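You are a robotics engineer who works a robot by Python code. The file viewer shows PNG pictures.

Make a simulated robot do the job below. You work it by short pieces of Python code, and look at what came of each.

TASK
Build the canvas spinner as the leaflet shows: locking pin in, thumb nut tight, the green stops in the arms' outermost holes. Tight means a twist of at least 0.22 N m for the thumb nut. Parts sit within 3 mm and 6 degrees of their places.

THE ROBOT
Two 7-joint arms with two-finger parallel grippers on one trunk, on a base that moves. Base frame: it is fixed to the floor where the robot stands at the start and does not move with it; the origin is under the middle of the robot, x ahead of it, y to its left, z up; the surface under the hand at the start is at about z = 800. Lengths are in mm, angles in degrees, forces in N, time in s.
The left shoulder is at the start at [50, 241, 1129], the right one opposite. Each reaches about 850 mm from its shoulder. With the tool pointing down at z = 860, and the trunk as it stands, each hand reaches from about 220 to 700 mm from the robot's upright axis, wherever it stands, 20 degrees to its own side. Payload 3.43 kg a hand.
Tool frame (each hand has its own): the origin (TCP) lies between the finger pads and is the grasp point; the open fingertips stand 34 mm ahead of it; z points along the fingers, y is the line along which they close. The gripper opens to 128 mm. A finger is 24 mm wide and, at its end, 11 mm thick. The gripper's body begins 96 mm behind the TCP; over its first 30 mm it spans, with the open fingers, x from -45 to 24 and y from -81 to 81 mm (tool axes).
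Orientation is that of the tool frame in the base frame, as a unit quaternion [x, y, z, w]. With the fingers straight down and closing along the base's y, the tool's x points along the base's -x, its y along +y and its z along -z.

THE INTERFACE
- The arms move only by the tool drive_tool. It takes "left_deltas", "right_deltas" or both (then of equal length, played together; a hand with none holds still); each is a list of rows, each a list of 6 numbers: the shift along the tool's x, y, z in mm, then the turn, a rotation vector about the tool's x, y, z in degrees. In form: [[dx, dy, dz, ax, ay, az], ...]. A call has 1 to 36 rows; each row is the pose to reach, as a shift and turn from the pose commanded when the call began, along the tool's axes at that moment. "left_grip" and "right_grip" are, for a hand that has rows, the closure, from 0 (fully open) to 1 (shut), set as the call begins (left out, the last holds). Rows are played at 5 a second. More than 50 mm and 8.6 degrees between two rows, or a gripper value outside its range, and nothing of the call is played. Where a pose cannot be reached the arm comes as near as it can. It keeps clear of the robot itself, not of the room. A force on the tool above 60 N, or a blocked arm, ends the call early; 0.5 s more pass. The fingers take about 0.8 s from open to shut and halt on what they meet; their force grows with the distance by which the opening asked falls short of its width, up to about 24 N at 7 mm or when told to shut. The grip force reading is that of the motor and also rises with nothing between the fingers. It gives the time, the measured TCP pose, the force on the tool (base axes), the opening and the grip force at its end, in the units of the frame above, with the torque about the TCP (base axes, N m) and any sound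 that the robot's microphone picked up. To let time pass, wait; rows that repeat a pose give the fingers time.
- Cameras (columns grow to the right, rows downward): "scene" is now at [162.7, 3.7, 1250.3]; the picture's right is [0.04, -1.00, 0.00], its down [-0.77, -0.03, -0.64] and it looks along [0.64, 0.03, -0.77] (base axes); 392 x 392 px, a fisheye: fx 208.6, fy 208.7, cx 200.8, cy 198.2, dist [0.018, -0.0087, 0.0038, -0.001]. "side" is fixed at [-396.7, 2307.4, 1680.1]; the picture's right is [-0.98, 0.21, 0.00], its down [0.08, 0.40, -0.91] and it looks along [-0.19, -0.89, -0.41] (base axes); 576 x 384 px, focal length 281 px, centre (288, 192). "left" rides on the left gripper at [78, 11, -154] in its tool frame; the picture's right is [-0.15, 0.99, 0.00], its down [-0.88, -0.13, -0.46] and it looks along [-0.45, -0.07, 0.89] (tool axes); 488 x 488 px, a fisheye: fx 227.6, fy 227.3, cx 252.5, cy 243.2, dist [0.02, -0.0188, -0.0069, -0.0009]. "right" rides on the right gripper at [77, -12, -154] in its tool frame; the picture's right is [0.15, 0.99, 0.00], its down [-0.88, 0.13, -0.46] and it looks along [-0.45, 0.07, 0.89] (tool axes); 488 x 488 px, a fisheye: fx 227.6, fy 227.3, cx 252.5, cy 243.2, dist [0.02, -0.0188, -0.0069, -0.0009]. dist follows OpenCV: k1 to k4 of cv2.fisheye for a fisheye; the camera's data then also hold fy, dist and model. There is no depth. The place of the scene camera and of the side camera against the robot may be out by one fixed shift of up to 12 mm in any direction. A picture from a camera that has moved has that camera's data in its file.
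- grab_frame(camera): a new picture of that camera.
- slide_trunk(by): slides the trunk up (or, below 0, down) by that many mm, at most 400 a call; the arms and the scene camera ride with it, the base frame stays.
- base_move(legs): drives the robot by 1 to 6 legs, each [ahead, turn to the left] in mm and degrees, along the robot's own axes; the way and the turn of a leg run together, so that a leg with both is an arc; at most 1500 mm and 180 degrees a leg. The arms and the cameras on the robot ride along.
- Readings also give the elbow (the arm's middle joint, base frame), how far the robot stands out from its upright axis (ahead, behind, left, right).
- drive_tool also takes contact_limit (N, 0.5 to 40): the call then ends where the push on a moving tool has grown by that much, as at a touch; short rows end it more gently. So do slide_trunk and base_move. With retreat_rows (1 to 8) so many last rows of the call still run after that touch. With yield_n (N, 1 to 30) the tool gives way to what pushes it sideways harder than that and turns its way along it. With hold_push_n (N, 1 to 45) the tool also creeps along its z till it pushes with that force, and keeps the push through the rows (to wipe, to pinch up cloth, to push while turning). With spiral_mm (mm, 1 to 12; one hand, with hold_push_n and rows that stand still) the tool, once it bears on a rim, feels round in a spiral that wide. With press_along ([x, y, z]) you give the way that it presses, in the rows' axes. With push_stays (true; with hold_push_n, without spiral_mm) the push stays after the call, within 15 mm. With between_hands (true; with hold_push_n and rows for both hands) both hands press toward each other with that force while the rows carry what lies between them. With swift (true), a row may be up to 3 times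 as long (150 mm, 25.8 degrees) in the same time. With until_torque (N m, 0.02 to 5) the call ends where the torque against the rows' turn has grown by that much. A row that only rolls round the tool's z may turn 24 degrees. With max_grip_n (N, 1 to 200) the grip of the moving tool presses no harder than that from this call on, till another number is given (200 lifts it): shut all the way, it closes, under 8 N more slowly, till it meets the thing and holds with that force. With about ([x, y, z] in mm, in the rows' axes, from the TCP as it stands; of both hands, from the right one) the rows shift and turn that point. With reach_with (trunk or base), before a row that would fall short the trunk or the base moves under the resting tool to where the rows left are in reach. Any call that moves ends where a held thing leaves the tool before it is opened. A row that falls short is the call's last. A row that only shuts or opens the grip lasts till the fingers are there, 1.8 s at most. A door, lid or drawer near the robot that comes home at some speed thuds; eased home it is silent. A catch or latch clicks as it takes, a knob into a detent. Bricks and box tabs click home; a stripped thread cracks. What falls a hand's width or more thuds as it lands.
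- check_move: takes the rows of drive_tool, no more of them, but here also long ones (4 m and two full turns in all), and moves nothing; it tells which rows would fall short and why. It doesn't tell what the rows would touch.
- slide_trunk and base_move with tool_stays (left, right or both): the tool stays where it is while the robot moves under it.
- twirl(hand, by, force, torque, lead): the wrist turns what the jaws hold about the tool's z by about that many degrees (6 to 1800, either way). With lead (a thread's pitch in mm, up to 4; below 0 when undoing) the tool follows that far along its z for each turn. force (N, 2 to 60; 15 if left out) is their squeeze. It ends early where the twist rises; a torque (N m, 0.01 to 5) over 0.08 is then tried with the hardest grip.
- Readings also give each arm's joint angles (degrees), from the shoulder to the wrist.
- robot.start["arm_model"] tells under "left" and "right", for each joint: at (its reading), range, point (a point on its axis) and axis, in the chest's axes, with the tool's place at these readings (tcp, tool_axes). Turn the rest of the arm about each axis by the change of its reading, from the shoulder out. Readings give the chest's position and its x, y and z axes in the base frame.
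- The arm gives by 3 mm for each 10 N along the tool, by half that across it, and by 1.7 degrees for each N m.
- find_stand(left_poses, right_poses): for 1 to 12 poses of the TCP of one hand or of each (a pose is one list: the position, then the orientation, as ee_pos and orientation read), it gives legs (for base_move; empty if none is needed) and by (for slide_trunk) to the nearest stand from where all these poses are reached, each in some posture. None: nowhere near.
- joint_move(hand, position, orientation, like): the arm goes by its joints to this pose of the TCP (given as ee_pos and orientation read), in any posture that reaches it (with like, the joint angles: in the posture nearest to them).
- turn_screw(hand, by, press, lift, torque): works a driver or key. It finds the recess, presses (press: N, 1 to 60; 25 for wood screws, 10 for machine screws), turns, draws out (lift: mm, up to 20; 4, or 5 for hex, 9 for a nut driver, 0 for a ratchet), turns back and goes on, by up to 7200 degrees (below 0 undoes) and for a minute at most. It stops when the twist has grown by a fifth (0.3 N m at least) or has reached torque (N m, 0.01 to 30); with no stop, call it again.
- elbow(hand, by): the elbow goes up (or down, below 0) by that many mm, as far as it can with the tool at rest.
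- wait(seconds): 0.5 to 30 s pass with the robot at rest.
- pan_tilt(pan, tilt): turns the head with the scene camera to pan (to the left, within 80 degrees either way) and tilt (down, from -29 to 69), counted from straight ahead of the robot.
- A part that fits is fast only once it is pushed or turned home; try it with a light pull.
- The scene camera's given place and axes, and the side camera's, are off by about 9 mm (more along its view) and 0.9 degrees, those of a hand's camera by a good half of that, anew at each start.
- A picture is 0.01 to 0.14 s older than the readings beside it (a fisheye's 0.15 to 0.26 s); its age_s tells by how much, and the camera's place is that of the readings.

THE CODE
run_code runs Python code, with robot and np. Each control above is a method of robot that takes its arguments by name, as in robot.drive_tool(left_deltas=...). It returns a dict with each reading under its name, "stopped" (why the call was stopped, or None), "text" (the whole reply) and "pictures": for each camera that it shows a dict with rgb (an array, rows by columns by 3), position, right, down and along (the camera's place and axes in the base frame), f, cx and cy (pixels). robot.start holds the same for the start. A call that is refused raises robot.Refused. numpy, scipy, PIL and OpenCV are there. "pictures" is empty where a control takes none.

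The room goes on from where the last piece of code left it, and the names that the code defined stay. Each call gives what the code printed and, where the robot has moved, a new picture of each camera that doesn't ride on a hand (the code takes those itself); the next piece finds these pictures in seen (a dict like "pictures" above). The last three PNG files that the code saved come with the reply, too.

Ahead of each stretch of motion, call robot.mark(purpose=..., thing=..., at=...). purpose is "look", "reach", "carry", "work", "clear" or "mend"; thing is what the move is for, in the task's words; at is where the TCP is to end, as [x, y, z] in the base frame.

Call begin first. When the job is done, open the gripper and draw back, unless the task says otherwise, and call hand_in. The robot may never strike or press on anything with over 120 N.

Request:
begin()

```text
The code runs in /workdir/runs/start0.
time: 0.0
left_ee_pos: [501.6, 80.4, 1070.6]
left_orientation: [0.0, 1.0, 0.001, 0.0]
left_ft_force: [0.7, -0.4, 0.1]
left_torque: [0.0, 0.01, -0.01]
left_opening: 127.7
left_gripper_force: 0.1
left_joint angles: [105.8, 17.5, -80.9, 73.9, -78.8, 107.2, -120.7]
left_elbow: [335.7, 316.5, 1214.8]
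right_ee_pos: [400.7, -285.3, 1148.9]
right_orientation: [0.001, 1.0, 0.0, 0.0]
right_ft_force: [0.2, -0.3, 0.5]
right_torque: [-0.03, -0.01, 0.01]
right_opening: 127.8
right_gripper_force: 0.0
right_joint angles: [-21.3, 136.6, 43.3, 96.6, -45.9, 95.5, -144.7]
right_elbow: [149.1, -444.0, 1340.3]
trunk travel left (down, up): [-300.0, 101.0]
robot x, y, heading: [1.2, 0.0, 0.1]
stands out: [548.0, 280.0, 383.0, 519.0]
chest position: [-0.7, -0.4, 1128.7]
chest axes: [[1.0, 0.0, 0.0], [0.0, 1.0, 0.0], [0.0, 0.0, 1.0]]
head pan, tilt: [2.3, 50.2]
at 0 s; pictures: scene, side
```

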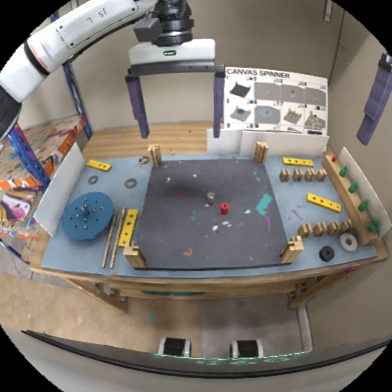

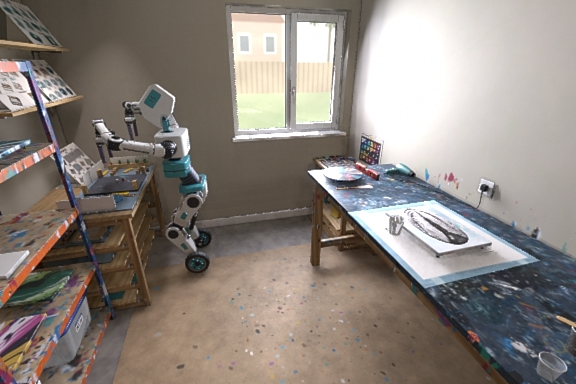

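```python
import numpy as np, cv2
from PIL import Image
print(robot.start.keys())
def save(im,name,scale=1,crop=None):
    a=im['rgb'] if isinstance(im,dict) else im
    if crop: a=a[crop[1]:crop[3],crop[0]:crop[2]]
    a=cv2.resize(a,None,fx=scale,fy=scale,interpolation=cv2.INTER_CUBIC)
    Image.fromarray(a).save(name)
s=robot.start['pictures']['scene']
print({k:v for k,v in s.items() if k!='rgb'})
save(s,'scene.png',3)
l=robot.grab_frame(camera='left'); r=robot.grab_frame(camera='right')
print(l.keys())
l=l['pictures']['left']; r=r['pictures']['right']
print({k:v for k,v in l.items() if k!='rgb'})
save(l,'l.png',2);save(r,'r.png',2)
print(robot.start['arm_model'])
```

```text
dict_keys(['stopped', 'text', 'time', 'left_ee_pos', 'left_orientation', 'left_ft_force', 'left_torque', 'left_opening', 'left_gripper_force', 'left_joint angles', 'left_elbow', 'right_ee_pos', 'right_orientation', 'right_ft_force', 'right_torque', 'right_opening', 'right_gripper_force', 'right_joint angles', 'right_elbow', 'trunk travel left (down, up)', 'robot x, y, heading', 'stands out', 'chest position', 'chest axes', 'head pan, tilt', 'pictures', 'arm_model'])
{'position': array([ 162.7,    3.7, 1250.3]), 'right': array([ 0.0398, -0.9992,  0.    ]), 'down': array([-0.7675, -0.0305, -0.6403]), 'along': array([ 0.6398,  0.0255, -0.7682]), 'f': 208.6, 'cx': 200.8, 'cy': 198.2, 'fy': 208.7, 'dist': array([ 0.018 , -0.0087,  0.0038, -0.001 ]), 'model': 'fisheye', 'age_s': 0.185}
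dict_keys(['stopped', 'text', 'taken', 'pictures'])
{'position': array([ 426.5,   92.4, 1225.3]), 'right': array([1.460e-01, 9.892e-01, 8.000e-04]), 'down': array([ 0.8808, -0.1304,  0.4551]), 'along': array([ 0.4503, -0.0657, -0.8905]), 'f': 227.6, 'cx': 252.5, 'cy': 243.2, 'fy': 227.3, 'dist': array([ 0.02  , -0.0188, -0.0069, -0.0009]), 'model': 'fisheye', 'age_s': 0.182}
{'left': {'at': [105.84, 17.54, -80.94, 73.94, -78.79, 107.2, -120.69], 'range': [[-66.0, 170.0], [-23.0, 147.0], [-147.0, 147.0], [2.0, 144.0], [-164.0, 164.0], [-115.0, 115.0], [-172.0, 172.0]], 'point': [[50.0, 176.7, 0.0], [50.0, 241.1, 0.0], [135.3, 269.2, 24.2], [339.2, 315.8, 85.3], [402.3, 247.9, 117.4], [501.8, 80.3, 177.7], [501.8, 80.3, 122.7]], 'axis': [[0.0, -1.0, 0.0], [-0.2729, 0.0, 0.962], [-0.9173, -0.3014, -0.2602], [0.3152, -0.1502, -0.9371], [-0.4877, 0.8214, -0.2956], [0.8599, 0.5105, 0.0], [0.0001, -0.0001, 1.0]], 'slides': [False, False, False, False, False, False, False], 'tcp': [501.8, 80.4, -58.3], 'tool_axes': [[-1.0, -0.0001, 0.0001], [-0.0001, 1.0, 0.0001], [-0.0001, 0.0001, -1.0]]}, 'right': {'at': [-21.26, 136.56, 43.32, 96.64, -45.92, 95.51, -144.7], 'range': [[-66.0, 170.0], [-23.0, 147.0], [-147.0, 147.0], [2.0, 144.0], [-164.0, 164.0], [-115.0, 115.0], [-172.0, 172.0]], 'point': [[50.0, -176.8, 0.0], [50.0, -241.2, 0.0], [74.5, -305.1, 62.9], [148.6, -444.3, 213.3], [233.8, -401.7, 236.4], [399.6, -284.5, 256.1], [399.7, -284.5, 201.1]], 'axis': [[0.0, -1.0, 0.0], [-0.932, 0.0, 0.3625], [0.2632, -0.6875, 0.6767], [-0.4581, 0.5283, 0.7149], [0.8129, 0.5744, 0.0965], [-0.5771, 0.8167, -0.0001], [0.0004, 0.0001, -1.0]], 'slides': [False, False, False, False, False, False, False], 'tcp': [399.7, -284.5, 20.1], 'tool_axes': [[-1.0, 0.001, -0.0004], [0.001, 1.0, 0.0001],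 [0.0004, 0.0001, -1.0]]}}
at 0 s; pictures: scene.png, l.png, r.png
```

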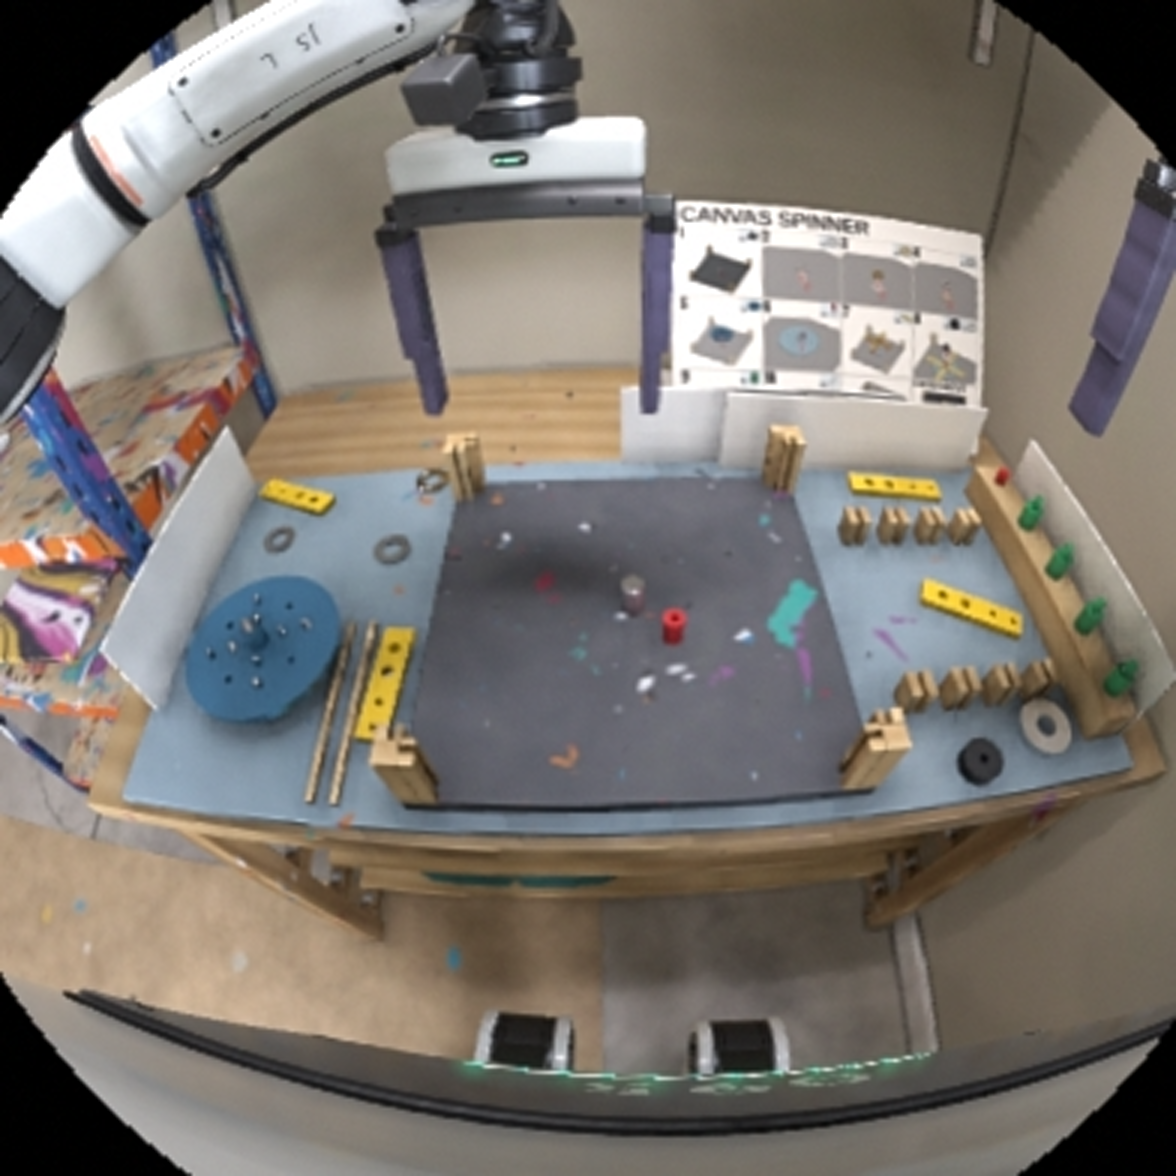

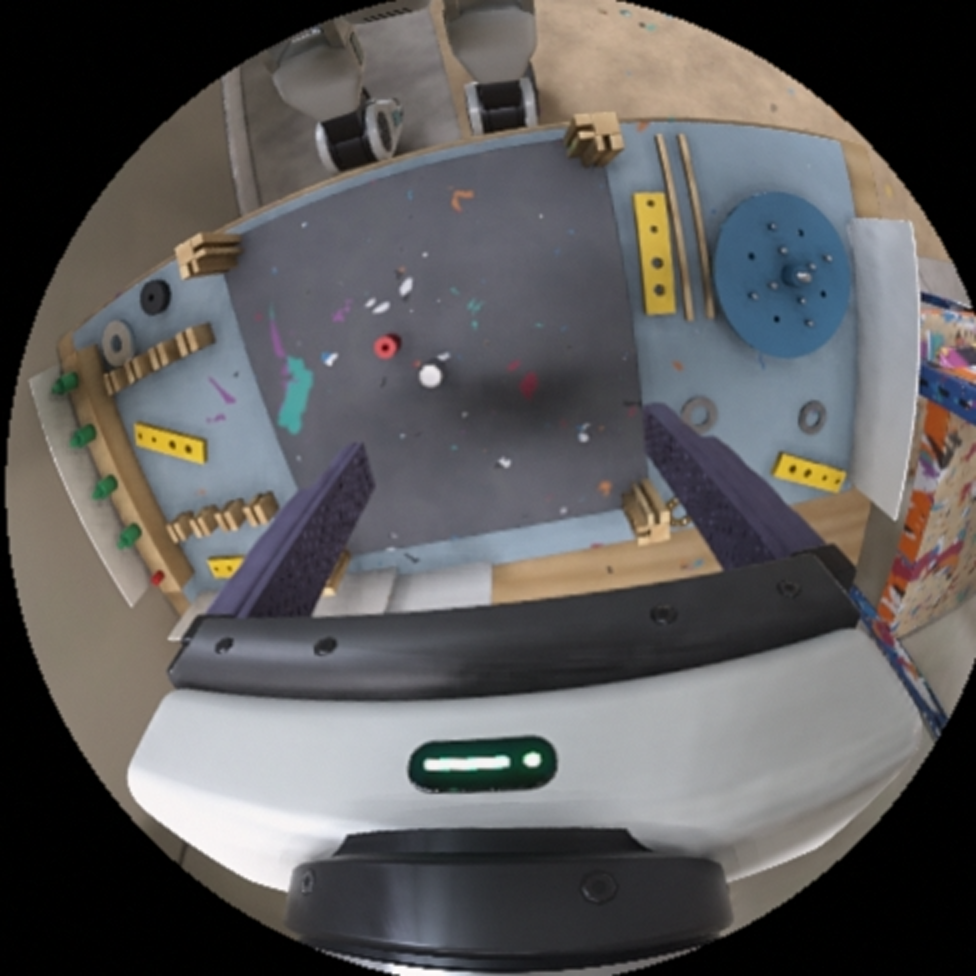

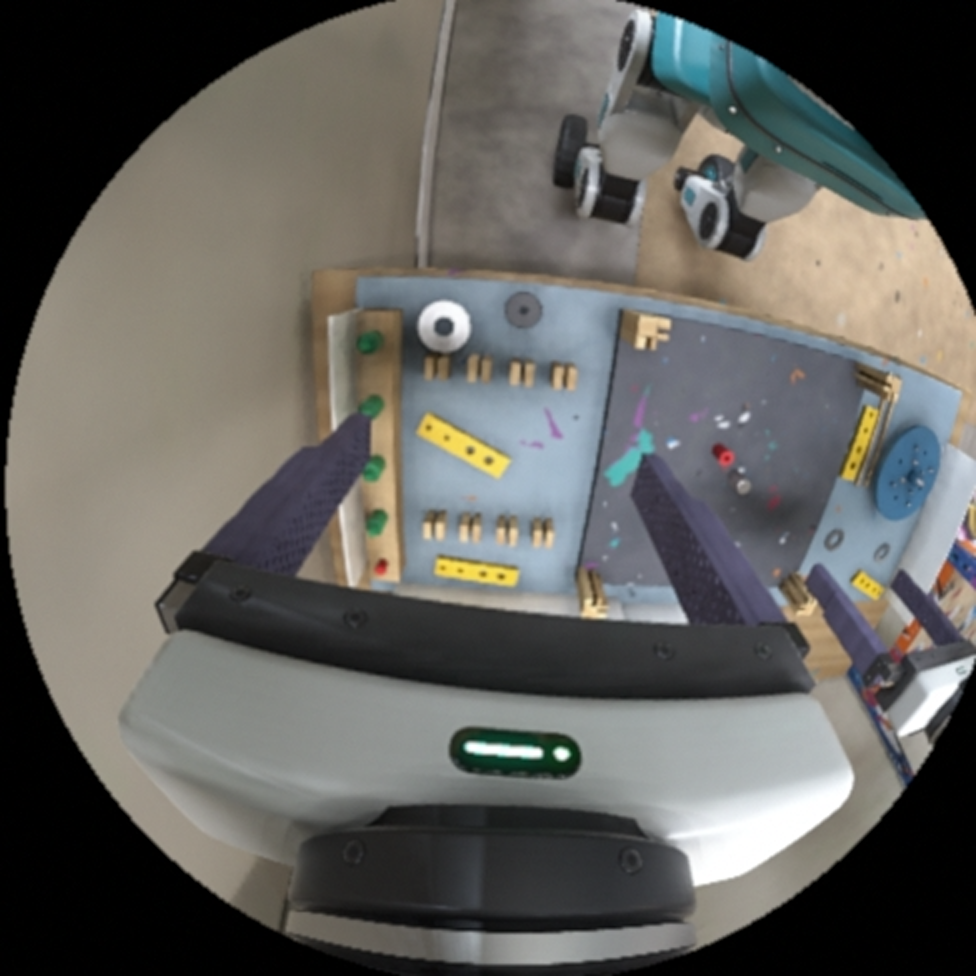

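```python
S0=s;L0=l;R0=r
save(s,'leaf.png',9,(215,58,335,160))
sd=robot.start['pictures']['side']
save(sd,'side.png',6,(40,110,200,250))
```

```text
at 0 s; pictures: leaf.png, side.png
```

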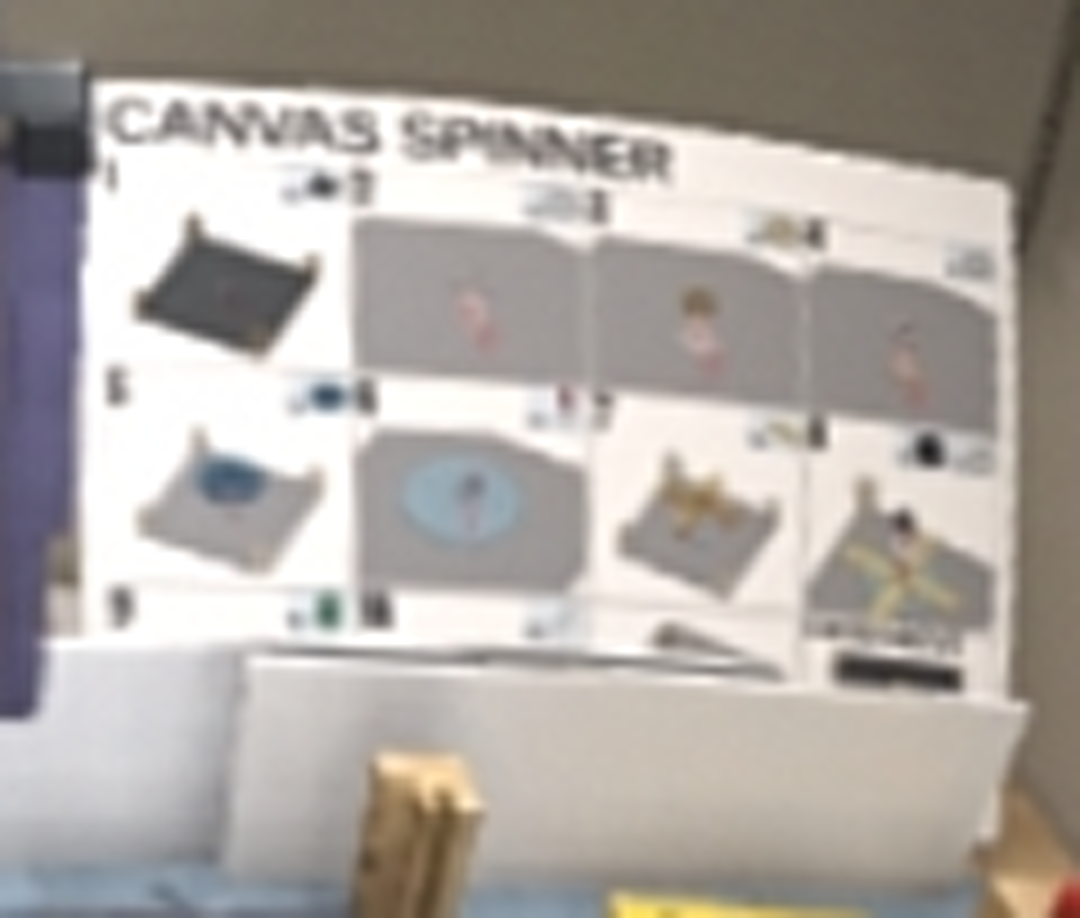

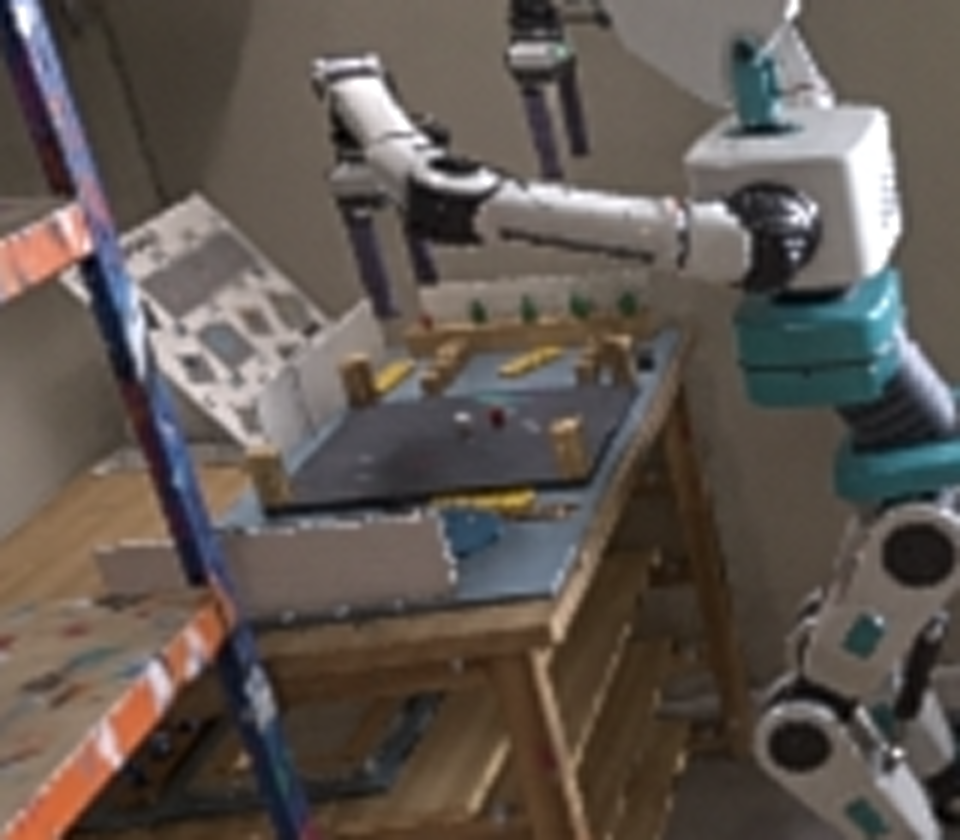

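```python
from scipy.spatial.transform import Rotation as Rot
from scipy.optimize import least_squares
np.set_printoptions(precision=2,suppress=True,linewidth=150)
def camR(c): return np.array([c['right'],c['down'],c['along']]).T
def ray(c,u,v):
    x=(u-c['cx'])/c['f']; y=(v-c['cy'])/c.get('fy',c['f'])
    if c.get('model')=='fisheye':
        td=np.hypot(x,y); k=c['dist']; t=td
        for _ in range(20):
            f=t*(1+k[0]*t**2+k[1]*t**4+k[2]*t**6+k[3]*t**8)-td
            df=1+3*k[0]*t**2+5*k[1]*t**4+7*k[2]*t**6+9*k[3]*t**8
            t-=f/df
        d=np.array([np.sin(t)*x/max(td,1e-9),np.sin(t)*y/max(td,1e-9),np.cos(t)])
    else:
        d=np.array([x,y,1.]); d/=np.linalg.norm(d)
    d=camR(c)@d
    return d/np.linalg.norm(d)
def proj(c,P):
    P=np.asarray(P,float); q=(P-c['position'])@camR(c)
    if c.get('model')=='fisheye':
        r=np.hypot(q[...,0],q[...,1]); t=np.arctan2(r,q[...,2]); k=c['dist']
        td=t*(1+k[0]*t**2+k[1]*t**4+k[2]*t**6+k[3]*t**8); sc=td/np.maximum(r,1e-9)
        return np.stack([c['cx']+c['f']*q[...,0]*sc,c['cy']+c.get('fy',c['f'])*q[...,1]*sc],-1)
    return np.stack([c['cx']+c['f']*q[...,0]/q[...,2],c['cy']+c['f']*q[...,1]/q[...,2]],-1)
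def onz(c,u,v,z):
    d=ray(c,u,v); return c['position']+d*(z-c['position'][2])/d[2]
def tri(obs):
    A=np.zeros((3,3));b=np.zeros(3)
    for c,u,v in obs:
        d=ray(c,u,v);M=np.eye(3)-np.outer(d,d);A+=M;b+=M@c['position']
    P=np.linalg.solve(A,b)
    res=[np.linalg.norm(np.cross(P-c['position'],ray(c,u,v))) for c,u,v in obs]
    return P,np.array(res)
def planeview(c,O,U,V,w,h,ppm):
    uu,vv=np.meshgrid(np.arange(int(w*ppm))/ppm,np.arange(int(h*ppm))/ppm)
    P=np.asarray(O,float)+uu[...,None]*np.asarray(U,float)+vv[...,None]*np.asarray(V,float)
    p=proj(c,P).astype(np.float32)
    return cv2.remap(c['rgb'],p[...,0],p[...,1],cv2.INTER_CUBIC)
def top(c,z,x0,x1,y0,y1,ppm,name=None,grid=50):
    # image: up=+x, left=+y
    im=planeview(c,[x1,y1,z],[0,-1,0],[-1,0,0],y1-y0,x1-x0,ppm).copy()
    if grid:
        for x in np.arange(np.ceil(x0/grid)*grid,x1,grid):
            v=int(round((x1-x)*ppm)); cv2.line(im,(0,v),(12,v),(255,255,0),1); cv2.putText(im,str(int(x)),(13,v+4),0,0.4,(255,255,0),1)
            for y in np.arange(np.ceil(y0/grid)*grid,y1,grid):
                u=int(round((y1-y)*ppm)); cv2.drawMarker(im,(u,v),(255,255,0),cv2.MARKER_CROSS,5,1)
        for y in np.arange(np.ceil(y0/grid)*grid,y1,grid):
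            u=int(round((y1-y)*ppm)); cv2.line(im,(u,0),(u,12),(255,255,0),1); cv2.putText(im,str(int(y)),(u-12,25),0,0.4,(255,255,0),1)
    if name: Image.fromarray(im).save(name)
    return im
print('red bush',tri([(S0,673/3,615/3),(L0,385/2,347/2),(R0,727/2,458/2)]))
print('post',tri([(S0,632/3,583/3),(L0,430/2,377/2),(R0,744/2,487/2)]))
print('nut',tri([(S0,983/3,758/3),(L0,152/2,297/2),(R0,523/2,310/2)]))
print('orange',tri([(S0,566/3,757/3),(L0,461/2,198/2),(R0,797/2,376/2)]))
print('washer',tri([(S0,392/3,548/3),(L0,699/2,414/2),(R0,834/2,539/2)]))
print('leaf TL',tri([(S0,215+90/9,58+80/9),(sd,40+62/6,110+275/6)]))
print('leaf TR',tri([(S0,215+1010/9,58+185/9),(sd,40+197/6,110+195/6)]))
print('panel TR',tri([(S0,215+1025/9,58+705/9),(sd,40+365/6,110+303/6)]))
print('panel TL',tri([(S0,623/3,388/3),(sd,40+258/6,110+385/6),(L0,491/2,603/2)]))
top(S0,800,200,800,-500,500,1.3,'t1.png');top(L0,800,200,800,-500,500,1.3,'t2.png');top(R0,800,200,800,-500,500,1.3,'t3.png');
```

```text
red bush (array([470.05, -24.41, 861.83]), array([15.77, 11.76,  5.76]))
post (array([500.05,   8.82, 866.48]), array([16.31, 11.55,  6.32]))
nut (array([ 353.86, -277.66,  833.84]), array([16.3 , 11.13,  8.11]))
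orange (array([358.79,  54.43, 835.48]), array([17.01, 12.29,  6.36]))
washer (array([574.88, 244.95, 829.04]), array([18.07, 13.42,  5.48]))
leaf TL (array([ 923.43,  -51.4 , 1064.65]), array([6.13, 6.13]))
leaf TR (array([ 948.95, -464.23, 1069.71]), array([2.88, 2.88]))
panel TR (array([ 756.19, -431.82,  905.22]), array([0.24, 0.24]))
panel TL (array([704.19,  22.42, 924.25]), array([17.82, 13.13, 20.35]))
at 0 s; pictures: t1.png, t2.png, t3.png
```

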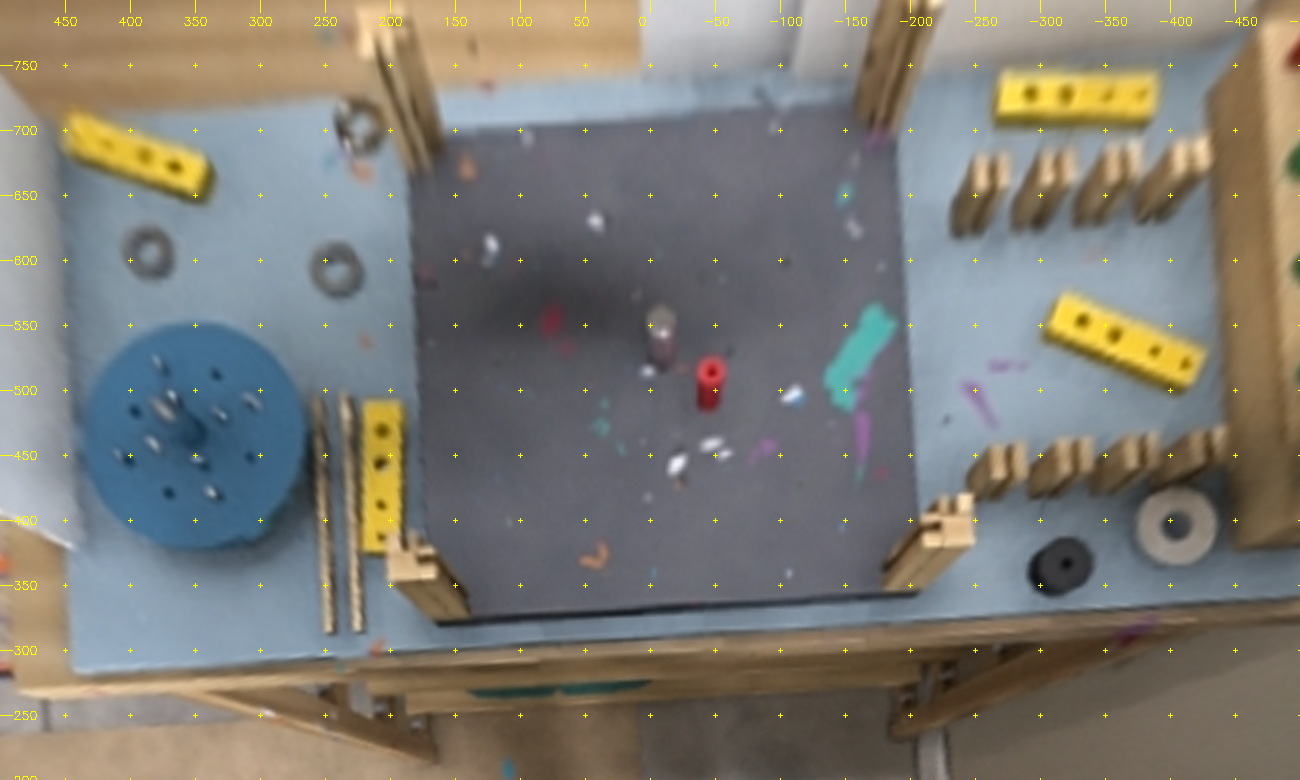

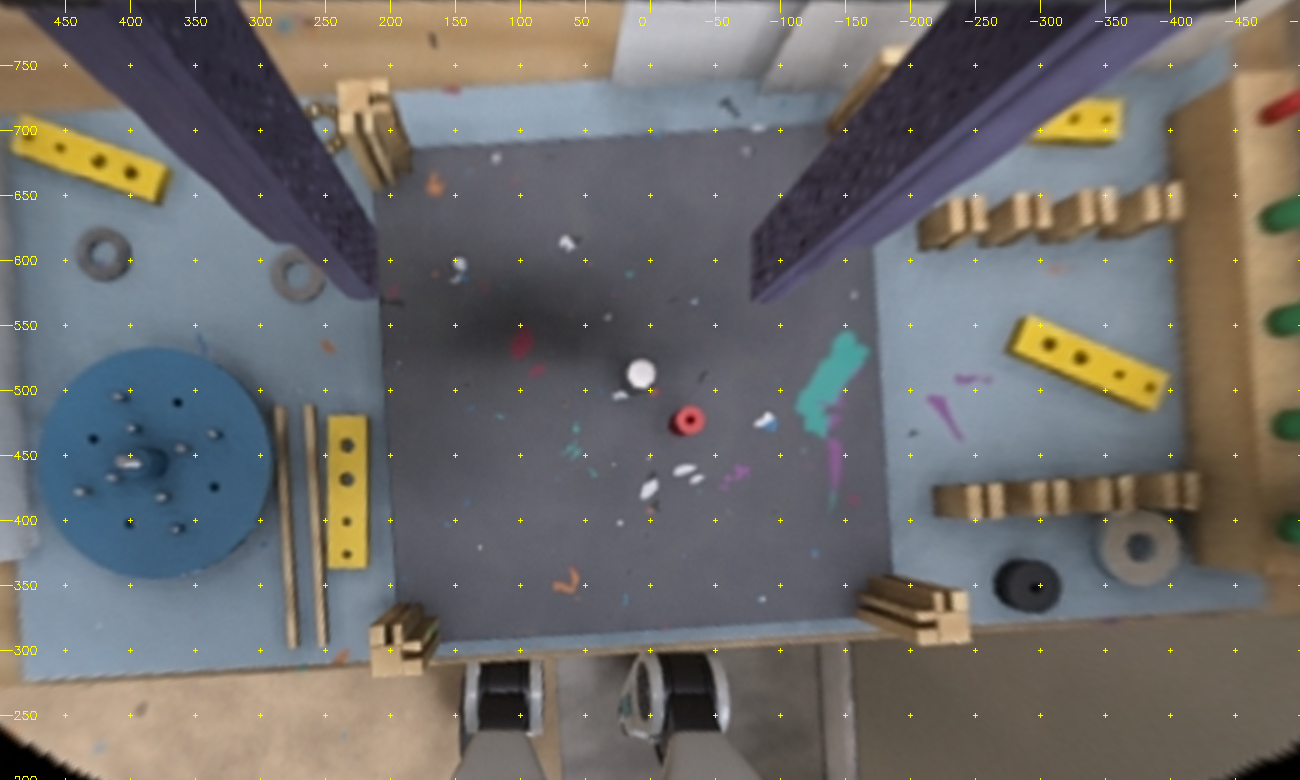

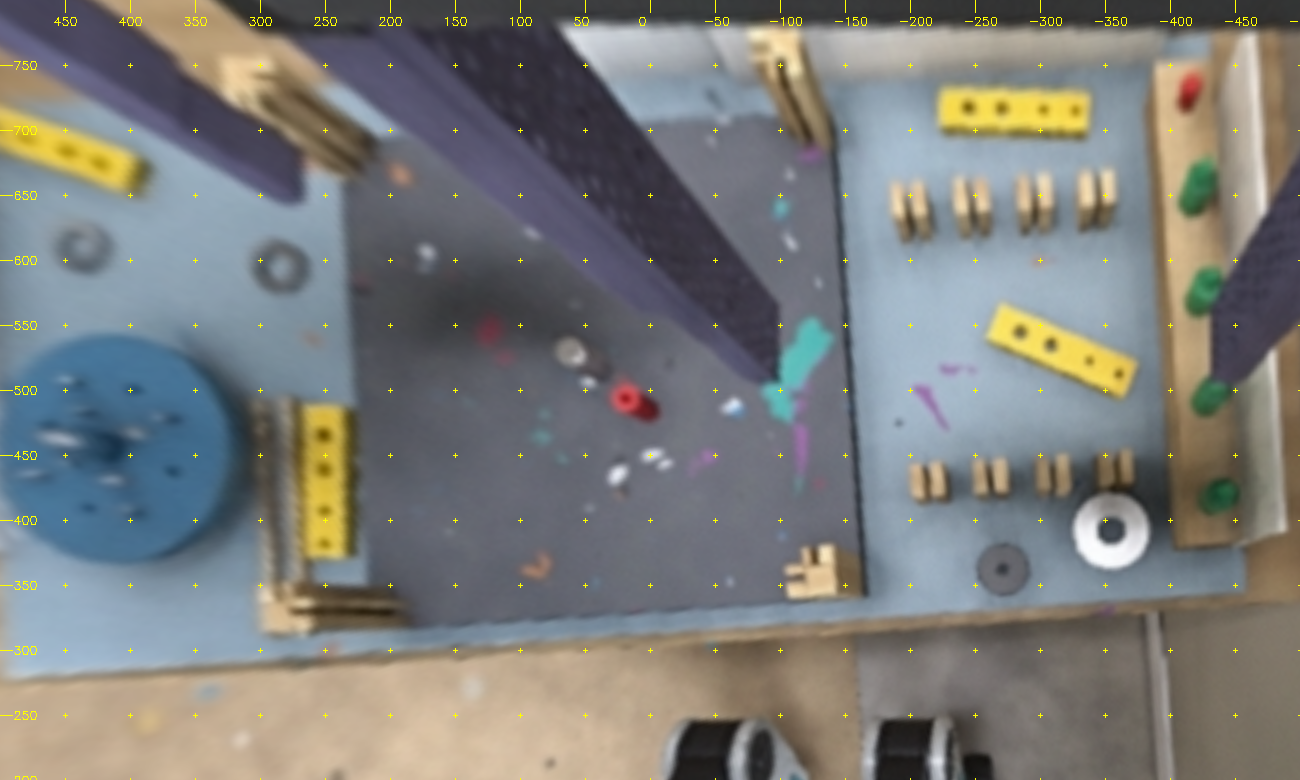

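```python
def ony(c,u,v,y):
    d=ray(c,u,v); return c['position']+d*(y-c['position'][1])/d[1]
print(ony(sd,40+62/6,110+275/6,-51), ony(sd,40+245/6,110+445/6,-60))
def T_of(pos,q):
    T=np.eye(4);T[:3,:3]=Rot.from_quat(q).as_matrix();T[:3,3]=pos;return T
state={}
def upd(r):
    for k,v in r.items():
        if k not in('pictures','text'): state[k]=v
    return r
upd(robot.start)
def meas(h): return T_of(state[h+'_ee_pos'],state[h+'_orientation'])
cmd={'left':meas('left'),'right':meas('right')}
def Rdown(yaw=0,pitch=0,roll=0):
    # yaw about base z; pitch>0 tilts the fingers forward (away from the camera side)
    R0_=np.array([[-1,0,0],[0,1,0],[0,0,-1.]])
    return Rot.from_euler('z',yaw,degrees=True).as_matrix()@Rot.from_euler('y',-pitch,degrees=True).as_matrix()@Rot.from_euler('x',roll,degrees=True).as_matrix()@R0_
def pose(p,yaw=0,pitch=0,roll=0):
    T=np.eye(4);T[:3,:3]=Rdown(yaw,pitch,roll);T[:3,3]=p;return T
def row(T0,T):
    D=np.linalg.inv(T0)@T
    return list(D[:3,3])+list(Rot.from_matrix(D[:3,:3]).as_rotvec(degrees=True))
Tl=pose([770,-250,1040],3,42)
print(Tl)
print(Tl@np.array([77,-12,-154,1]), Tl@np.array([0,0,34,1]))
print(robot.check_move(right_deltas=[row(cmd['right'],Tl)])['text'])
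print(robot.start['text'])
```

```text
[ 924.25  -51.   1070.86] [789.14 -60.   826.05]
[[  -0.74   -0.05    0.67  770.  ]
 [  -0.04    1.      0.04 -250.  ]
 [  -0.67    0.     -0.74 1040.  ]
 [   0.      0.      0.      1.  ]]
[ 610.58 -270.37 1102.92    1.  ] [ 792.72 -248.81 1014.73    1.  ]
right hand would fall short: row 1 (row 1: joint 1, 2 at its end (1 is at the shoulder); short by 67.0 mm and 7.0 degrees; another posture of the arm reaches the last pose; with reach_with the robot looks for a place from which the rows are in reach)
time: 0.0
left_ee_pos: [501.6, 80.4, 1070.6]
left_orientation: [0.0, 1.0, 0.001, 0.0]
left_ft_force: [0.7, -0.4, 0.1]
left_torque: [0.0, 0.01, -0.01]
left_opening: 127.7
left_gripper_force: 0.1
left_joint angles: [105.8, 17.5, -80.9, 73.9, -78.8, 107.2, -120.7]
left_elbow: [335.7, 316.5, 1214.8]
right_ee_pos: [400.7, -285.3, 1148.9]
right_orientation: [0.001, 1.0, 0.0, 0.0]
right_ft_force: [0.2, -0.3, 0.5]
right_torque: [-0.03, -0.01, 0.01]
right_opening: 127.8
right_gripper_force: 0.0
right_joint angles: [-21.3, 136.6, 43.3, 96.6, -45.9, 95.5, -144.7]
right_elbow: [149.1, -444.0, 1340.3]
trunk travel left (down, up): [-300.0, 101.0]
robot x, y, heading: [1.2, 0.0, 0.1]
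stands out: [548.0, 280.0, 383.0, 519.0]
chest position: [-0.7, -0.4, 1128.7]
chest axes: [[1.0, 0.0, 0.0], [0.0, 1.0, 0.0], [0.0, 0.0, 1.0]]
head pan, tilt: [2.3, 50.2]
at 0 s; pictures: scene, side
```

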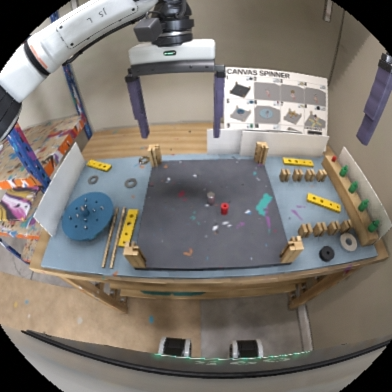

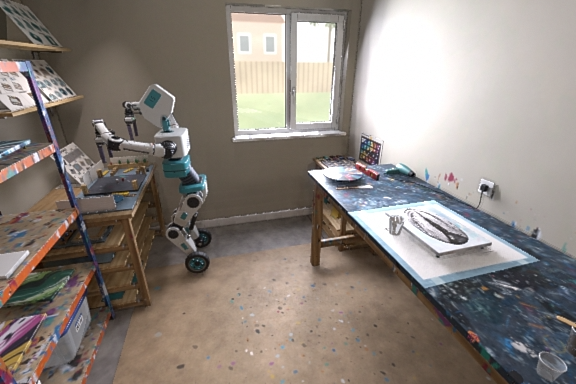

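```python
AM=robot.start['arm_model']
def fk(h,q,chest=None,full=False):
    m=AM[h]; T=np.eye(4); pts=[]
    for i in range(7):
        a=np.array(m['axis'][i]);a=a/np.linalg.norm(a);p=np.array(m['point'][i])
        pts.append((T@np.r_[p,1])[:3])
        Rm=Rot.from_rotvec(a*np.radians(q[i]-m['at'][i])).as_matrix()
        Ti=np.eye(4);Ti[:3,:3]=Rm;Ti[:3,3]=p-Rm@p;T=T@Ti
    E=np.eye(4);E[:3,:3]=Rot.from_matrix(np.array(m['tool_axes']).T).as_matrix();E[:3,3]=m['tcp']
    C=np.eye(4);C[:3,3]=state['chest position'] if chest is None else chest
    C[:3,:3]=np.array(state['chest axes']).T
    if full: return C@T@E,np.array([(C@np.r_[p,1])[:3] for p in pts])
    return C@T@E
def ik(h,T,q0,chest=None,w=0.02):
    rg=np.array(AM[h]['range'])
    q0=np.clip(q0,rg[:,0]+.01,rg[:,1]-.01)
    def f(q):
        F=fk(h,q,chest)
        return np.r_[F[:3,3]-T[:3,3],5*Rot.from_matrix(F[:3,:3].T@T[:3,:3]).as_rotvec(degrees=True),w*(q-q0)]
    s=least_squares(f,q0,bounds=(rg[:,0],rg[:,1]))
    return s.x,np.linalg.norm(s.fun[:6])
print(fk('right',state['right_joint angles']))
rng=np.random.default_rng(0)
def sols(h,T,n=12,chest=None):
    rg=np.array(AM[h]['range']);out=[]
    for i in range(n):
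        q,e=ik(h,T,rng.uniform(rg[:,0]*.7+rg[:,1]*.3,rg[:,0]*.3+rg[:,1]*.7),chest)
        if e<2:
            mg=np.min(np.minimum(q-rg[:,0],rg[:,1]-q)); out.append((mg,q,fk(h,q,chest,True)[1][3]))
    return sorted(out,key=lambda a:-a[0])
for T in [pose([810,-250,1000],3,27),pose([500,0,860],0),pose([500,-300,860],0)]:
    print(T[:3,3])
    for o in sols('right',T): print('  %.0f'%o[0],o[1],o[2])
    print(' near',ik('right',T,np.array(state['right_joint angles'])))
    print(robot.check_move(right_deltas=[row(cmd['right'],T)])['text'])
```

```text
[[  -1.      0.     -0.    399.16]
 [   0.      1.      0.   -284.85]
 [   0.      0.     -1.   1148.65]
 [   0.      0.      0.      1.  ]]
[ 810. -250. 1000.]
 near (array([ -66.  ,  147.  ,   56.14,   62.99,  -74.24,   46.07, -156.52]), np.float64(105.64869336393846))
right hand would fall short: row 1 (row 1: joint 1, 2 at its end (1 is at the shoulder); short by 194.0 mm and 12.0 degrees; no clear posture reaches the last pose from here; it does with the base 100.0 mm ahead and 0.0 to the left; it does with the tool turned by [2.0, -30.0, 0.0] degrees about the base axes; with reach_with the robot looks for a place from which the rows are in reach)
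[500.   0. 860.]
  31 [  91.72    7.54  -98.83   73.58  -85.9    82.24 -114.38] [ 359.11 -262.7  1135.04]
  29 [  97.09    6.32 -106.98   73.58  -78.38   76.66 -115.16] [ 357.81 -256.72 1161.27]
  14 [  73.28    5.87  -71.01   73.54   68.8  -101.03   62.8 ] [ 348.34 -254.52 1045.78]
  0 [  59.27   -2.42  -47.99   73.54   43.53 -115.     53.  ] [ 321.85 -213.7   982.39]
  0 [  59.27   -2.42  -47.99   73.54   43.53 -115.     53.  ] [ 321.85 -213.7   982.4 ]
  0 [  59.27   -2.42  -47.99   73.54   43.53 -115.     52.99] [ 321.85 -213.68  982.4 ]
  0 [  59.28   -2.42  -48.     73.54   43.54 -115.     53.  ] [ 321.86 -213.71  982.42]
  0 [  59.27   -2.42  -47.99   73.54   43.52 -115.     52.99] [ 321.85 -213.68  982.4 ]
  0 [  59.27   -2.42  -47.99   73.54   43.53 -115.     53.  ] [ 321.86 -213.69  982.41]
  0 [  59.27   -2.42  -47.99   73.54   43.53 -115.     53.  ] [ 321.86 -213.7   982.41]
 near (array([ -66.  ,  147.  ,   59.81,  108.2 ,  -76.29,   54.21, -112.35]), np.float64(130.8394168571333))
right hand would fall short: row 1 (row 1: joint 1, 2 at its end (1 is at the shoulder); short by 197.0 mm and 0.0 degrees; the last pose is in reach with the trunk moved by 100.0 mm; with reach_with the robot looks for a place from which the rows are in reach)
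[ 500. -300.  860.]
  17 [ 68.18  49.47 -64.66  91.09  76.03 -98.44  37.46] [ 252.24 -465.46 1056.78]
  8 [  57.5    44.6   -47.95   91.09   66.78 -106.99   34.51] [ 251.45 -448.69 1015.93]
  3 [  52.36   40.6   -38.88   91.09   60.48 -112.08   31.84] [ 251.67 -433.79  992.41]
  0 [  49.81   37.92  -33.91   91.09   56.44 -115.     29.88] [ 252.07 -423.33  979.28]
  0 [  49.81   37.92  -33.91   91.09   56.44 -115.     29.89] [ 252.07 -423.33  979.29]
  0 [  49.81   37.92  -33.9    91.09   56.44 -115.     29.88] [ 252.07 -423.33  979.28]
  0 [  49.81   37.92  -33.9    91.1    56.43 -115.     29.88] [ 252.06 -423.33  979.27]
  0 [  49.81   37.92  -33.9    91.1    56.43 -115.     29.88] [ 252.07 -423.33  979.28]
  0 [  49.81   37.92  -33.91   91.09   56.44 -115.     29.88] [ 252.07 -423.33  979.29]
  0 [  49.81   37.92  -33.91   91.09   56.44 -115.     29.88] [ 252.07 -423.33  979.29]
  0 [119.34 -23.   141.14  91.11  57.69  55.43 134.72] [ 309.91 -132.06 1257.34]
 near (array([ -59.  ,  141.04,   35.68,   91.13,  -62.9 ,   58.99, -147.08]), np.float64(0.004850403312434476))
every row is in reach
at 0 s; pictures: scene, side
```

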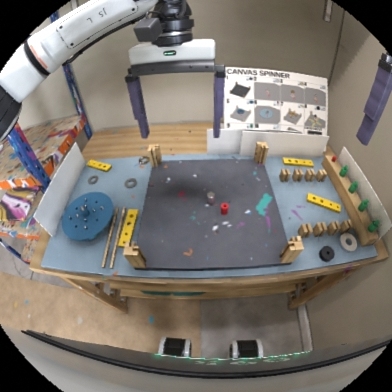

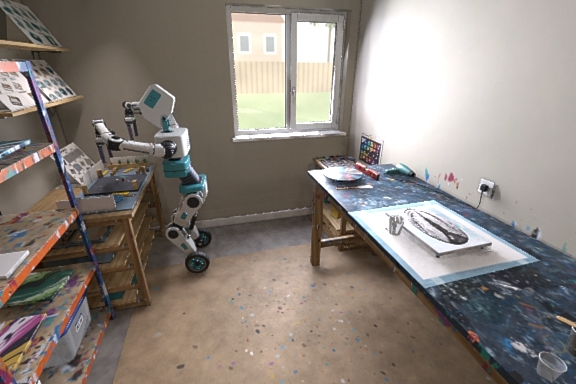

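```python
for uv in [(437,30),(428,150),(420,260)]: print('skirt outer',onz(R0,uv[0]/2,uv[1]/2,80))
for uv in [(455,30),(440,150),(433,260)]: print('skirt floor',onz(R0,uv[0]/2,uv[1]/2,0))
for uv in [(897,925),(912,1040)]: print('S skirt floor',onz(S0,uv[0]/3,uv[1]/3,0))
for uv in [(248,100),(260,195)]: print('L skirt floor',onz(L0,uv[0]/2,uv[1]/2,0))
print('table corner',onz(R0,313/2,271/2,800), onz(S0,1165/3,762/3,800),onz(S0,90/3,803/3,800))
print('shelf post', tri([(S0,275/3,410/3),(sd,40+235/6,110+620/6)]))
save(sd,'side.png',2)
```

```text
skirt outer [-385.49 -584.3    80.  ]
skirt outer [  16.44 -540.14   80.  ]
skirt outer [ 320.78 -519.7    80.  ]
skirt floor [-433.31 -551.07    0.  ]
skirt floor [  -5.81 -523.01    0.  ]
skirt floor [ 317.3  -497.91    0.  ]
S skirt floor [ 352.21 -589.72    0.  ]
S skirt floor [ 105.44 -599.09    0.  ]
L skirt floor [-302.64 -548.41    0.  ]
L skirt floor [  43.75 -539.5     0.  ]
table corner [ 340.79 -510.71  800.  ] [ 340.14 -559.01  800.  ] [268.99 480.97 800.  ]
shelf post (array([662.78, 398.57, 847.66]), array([71.93, 71.93]))
at 0 s; pictures: side.png
```

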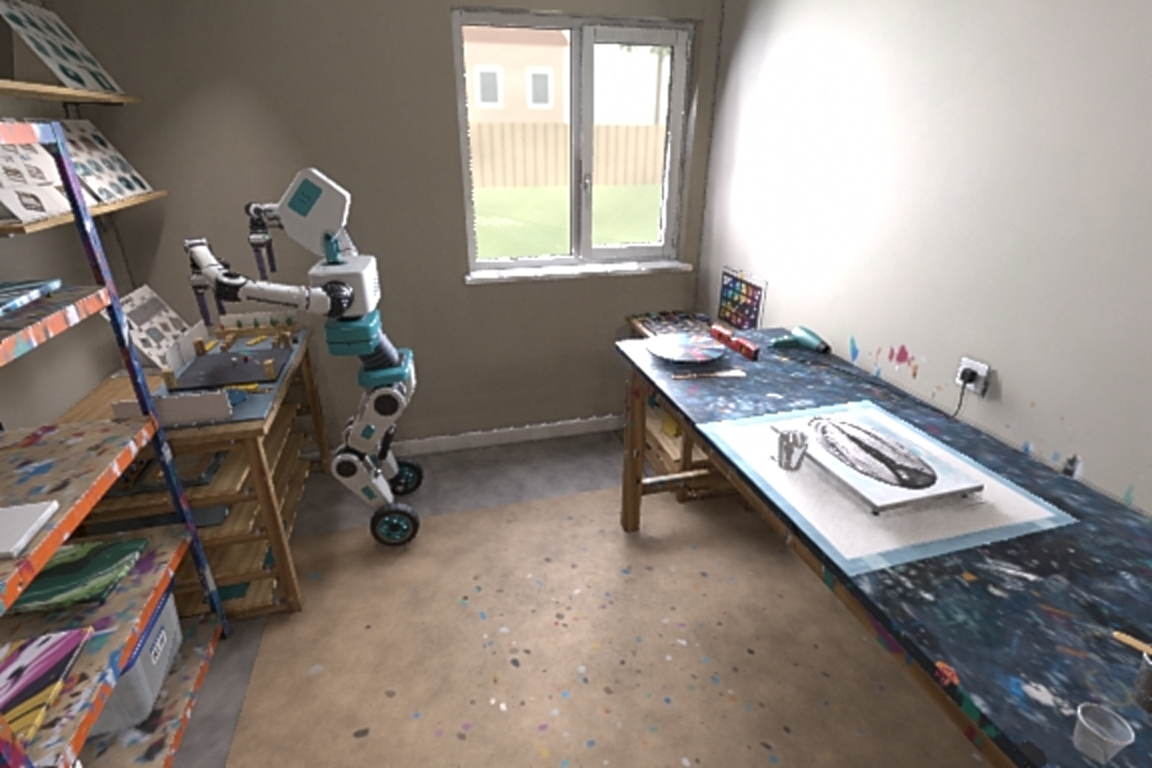

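```python
print('right knee front',tri([(R0,618/2,221/2),(L0,356/2,168/2),(S0,742/3,1018/3)]))
print('left knee front',tri([(R0,735/2,252/2),(L0,503/2,132/2),(S0,527/3,1015/3)]))
print('left leg foot',onz(S0,378/3,938/3,0),onz(sd,292/2,610/2,0))
print('right leg foot',onz(S0,872/3,927/3,0),onz(sd,328/2,470/2,0))
print('shelf post foot',onz(sd,226/2,636/2,0))
print('table front-left',onz(sd,266/2,428/2,800),'front-right',onz(sd,311/2,330/2,800))
print('wall floor',onz(sd,400/2,457/2,0),onz(sd,610/2,428/2,0))
print('wheel',onz(sd,395/2,545/2,0),onz(sd,405/2,493/2,0))
print('lower shelf', tri([(S0,383/3,893/3),(sd,280/2,533/2)]))
save(sd,'side.png',6,(110,150,230,320))
```

```text
right knee front (array([ 193.4 , -128.79,  483.07]), array([12.4 , 18.54, 29.52]))
left knee front (array([186.81, 111.95, 472.09]), array([ 9.17, 13.58, 22.16]))
left leg foot [304.74 452.89   0.  ] [338.96 488.96   0.  ]
right leg foot [ 354.05 -532.78    0.  ] [ 387.95 -532.04    0.  ]
shelf post foot [545.34 570.9    0.  ]
table front-left [259.94 510.92 800.  ] front-right [ 331.05 -531.54  800.  ]
wall floor [  12.54 -590.74    0.  ] [-1246.33  -676.41     0.  ]
wheel [-19.92 181.35   0.  ] [ -37.95 -221.7     0.  ]
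lower shelf (array([353.93, 361.  , 271.04]), array([5.13, 5.13]))
at 0 s; pictures: side.png
```

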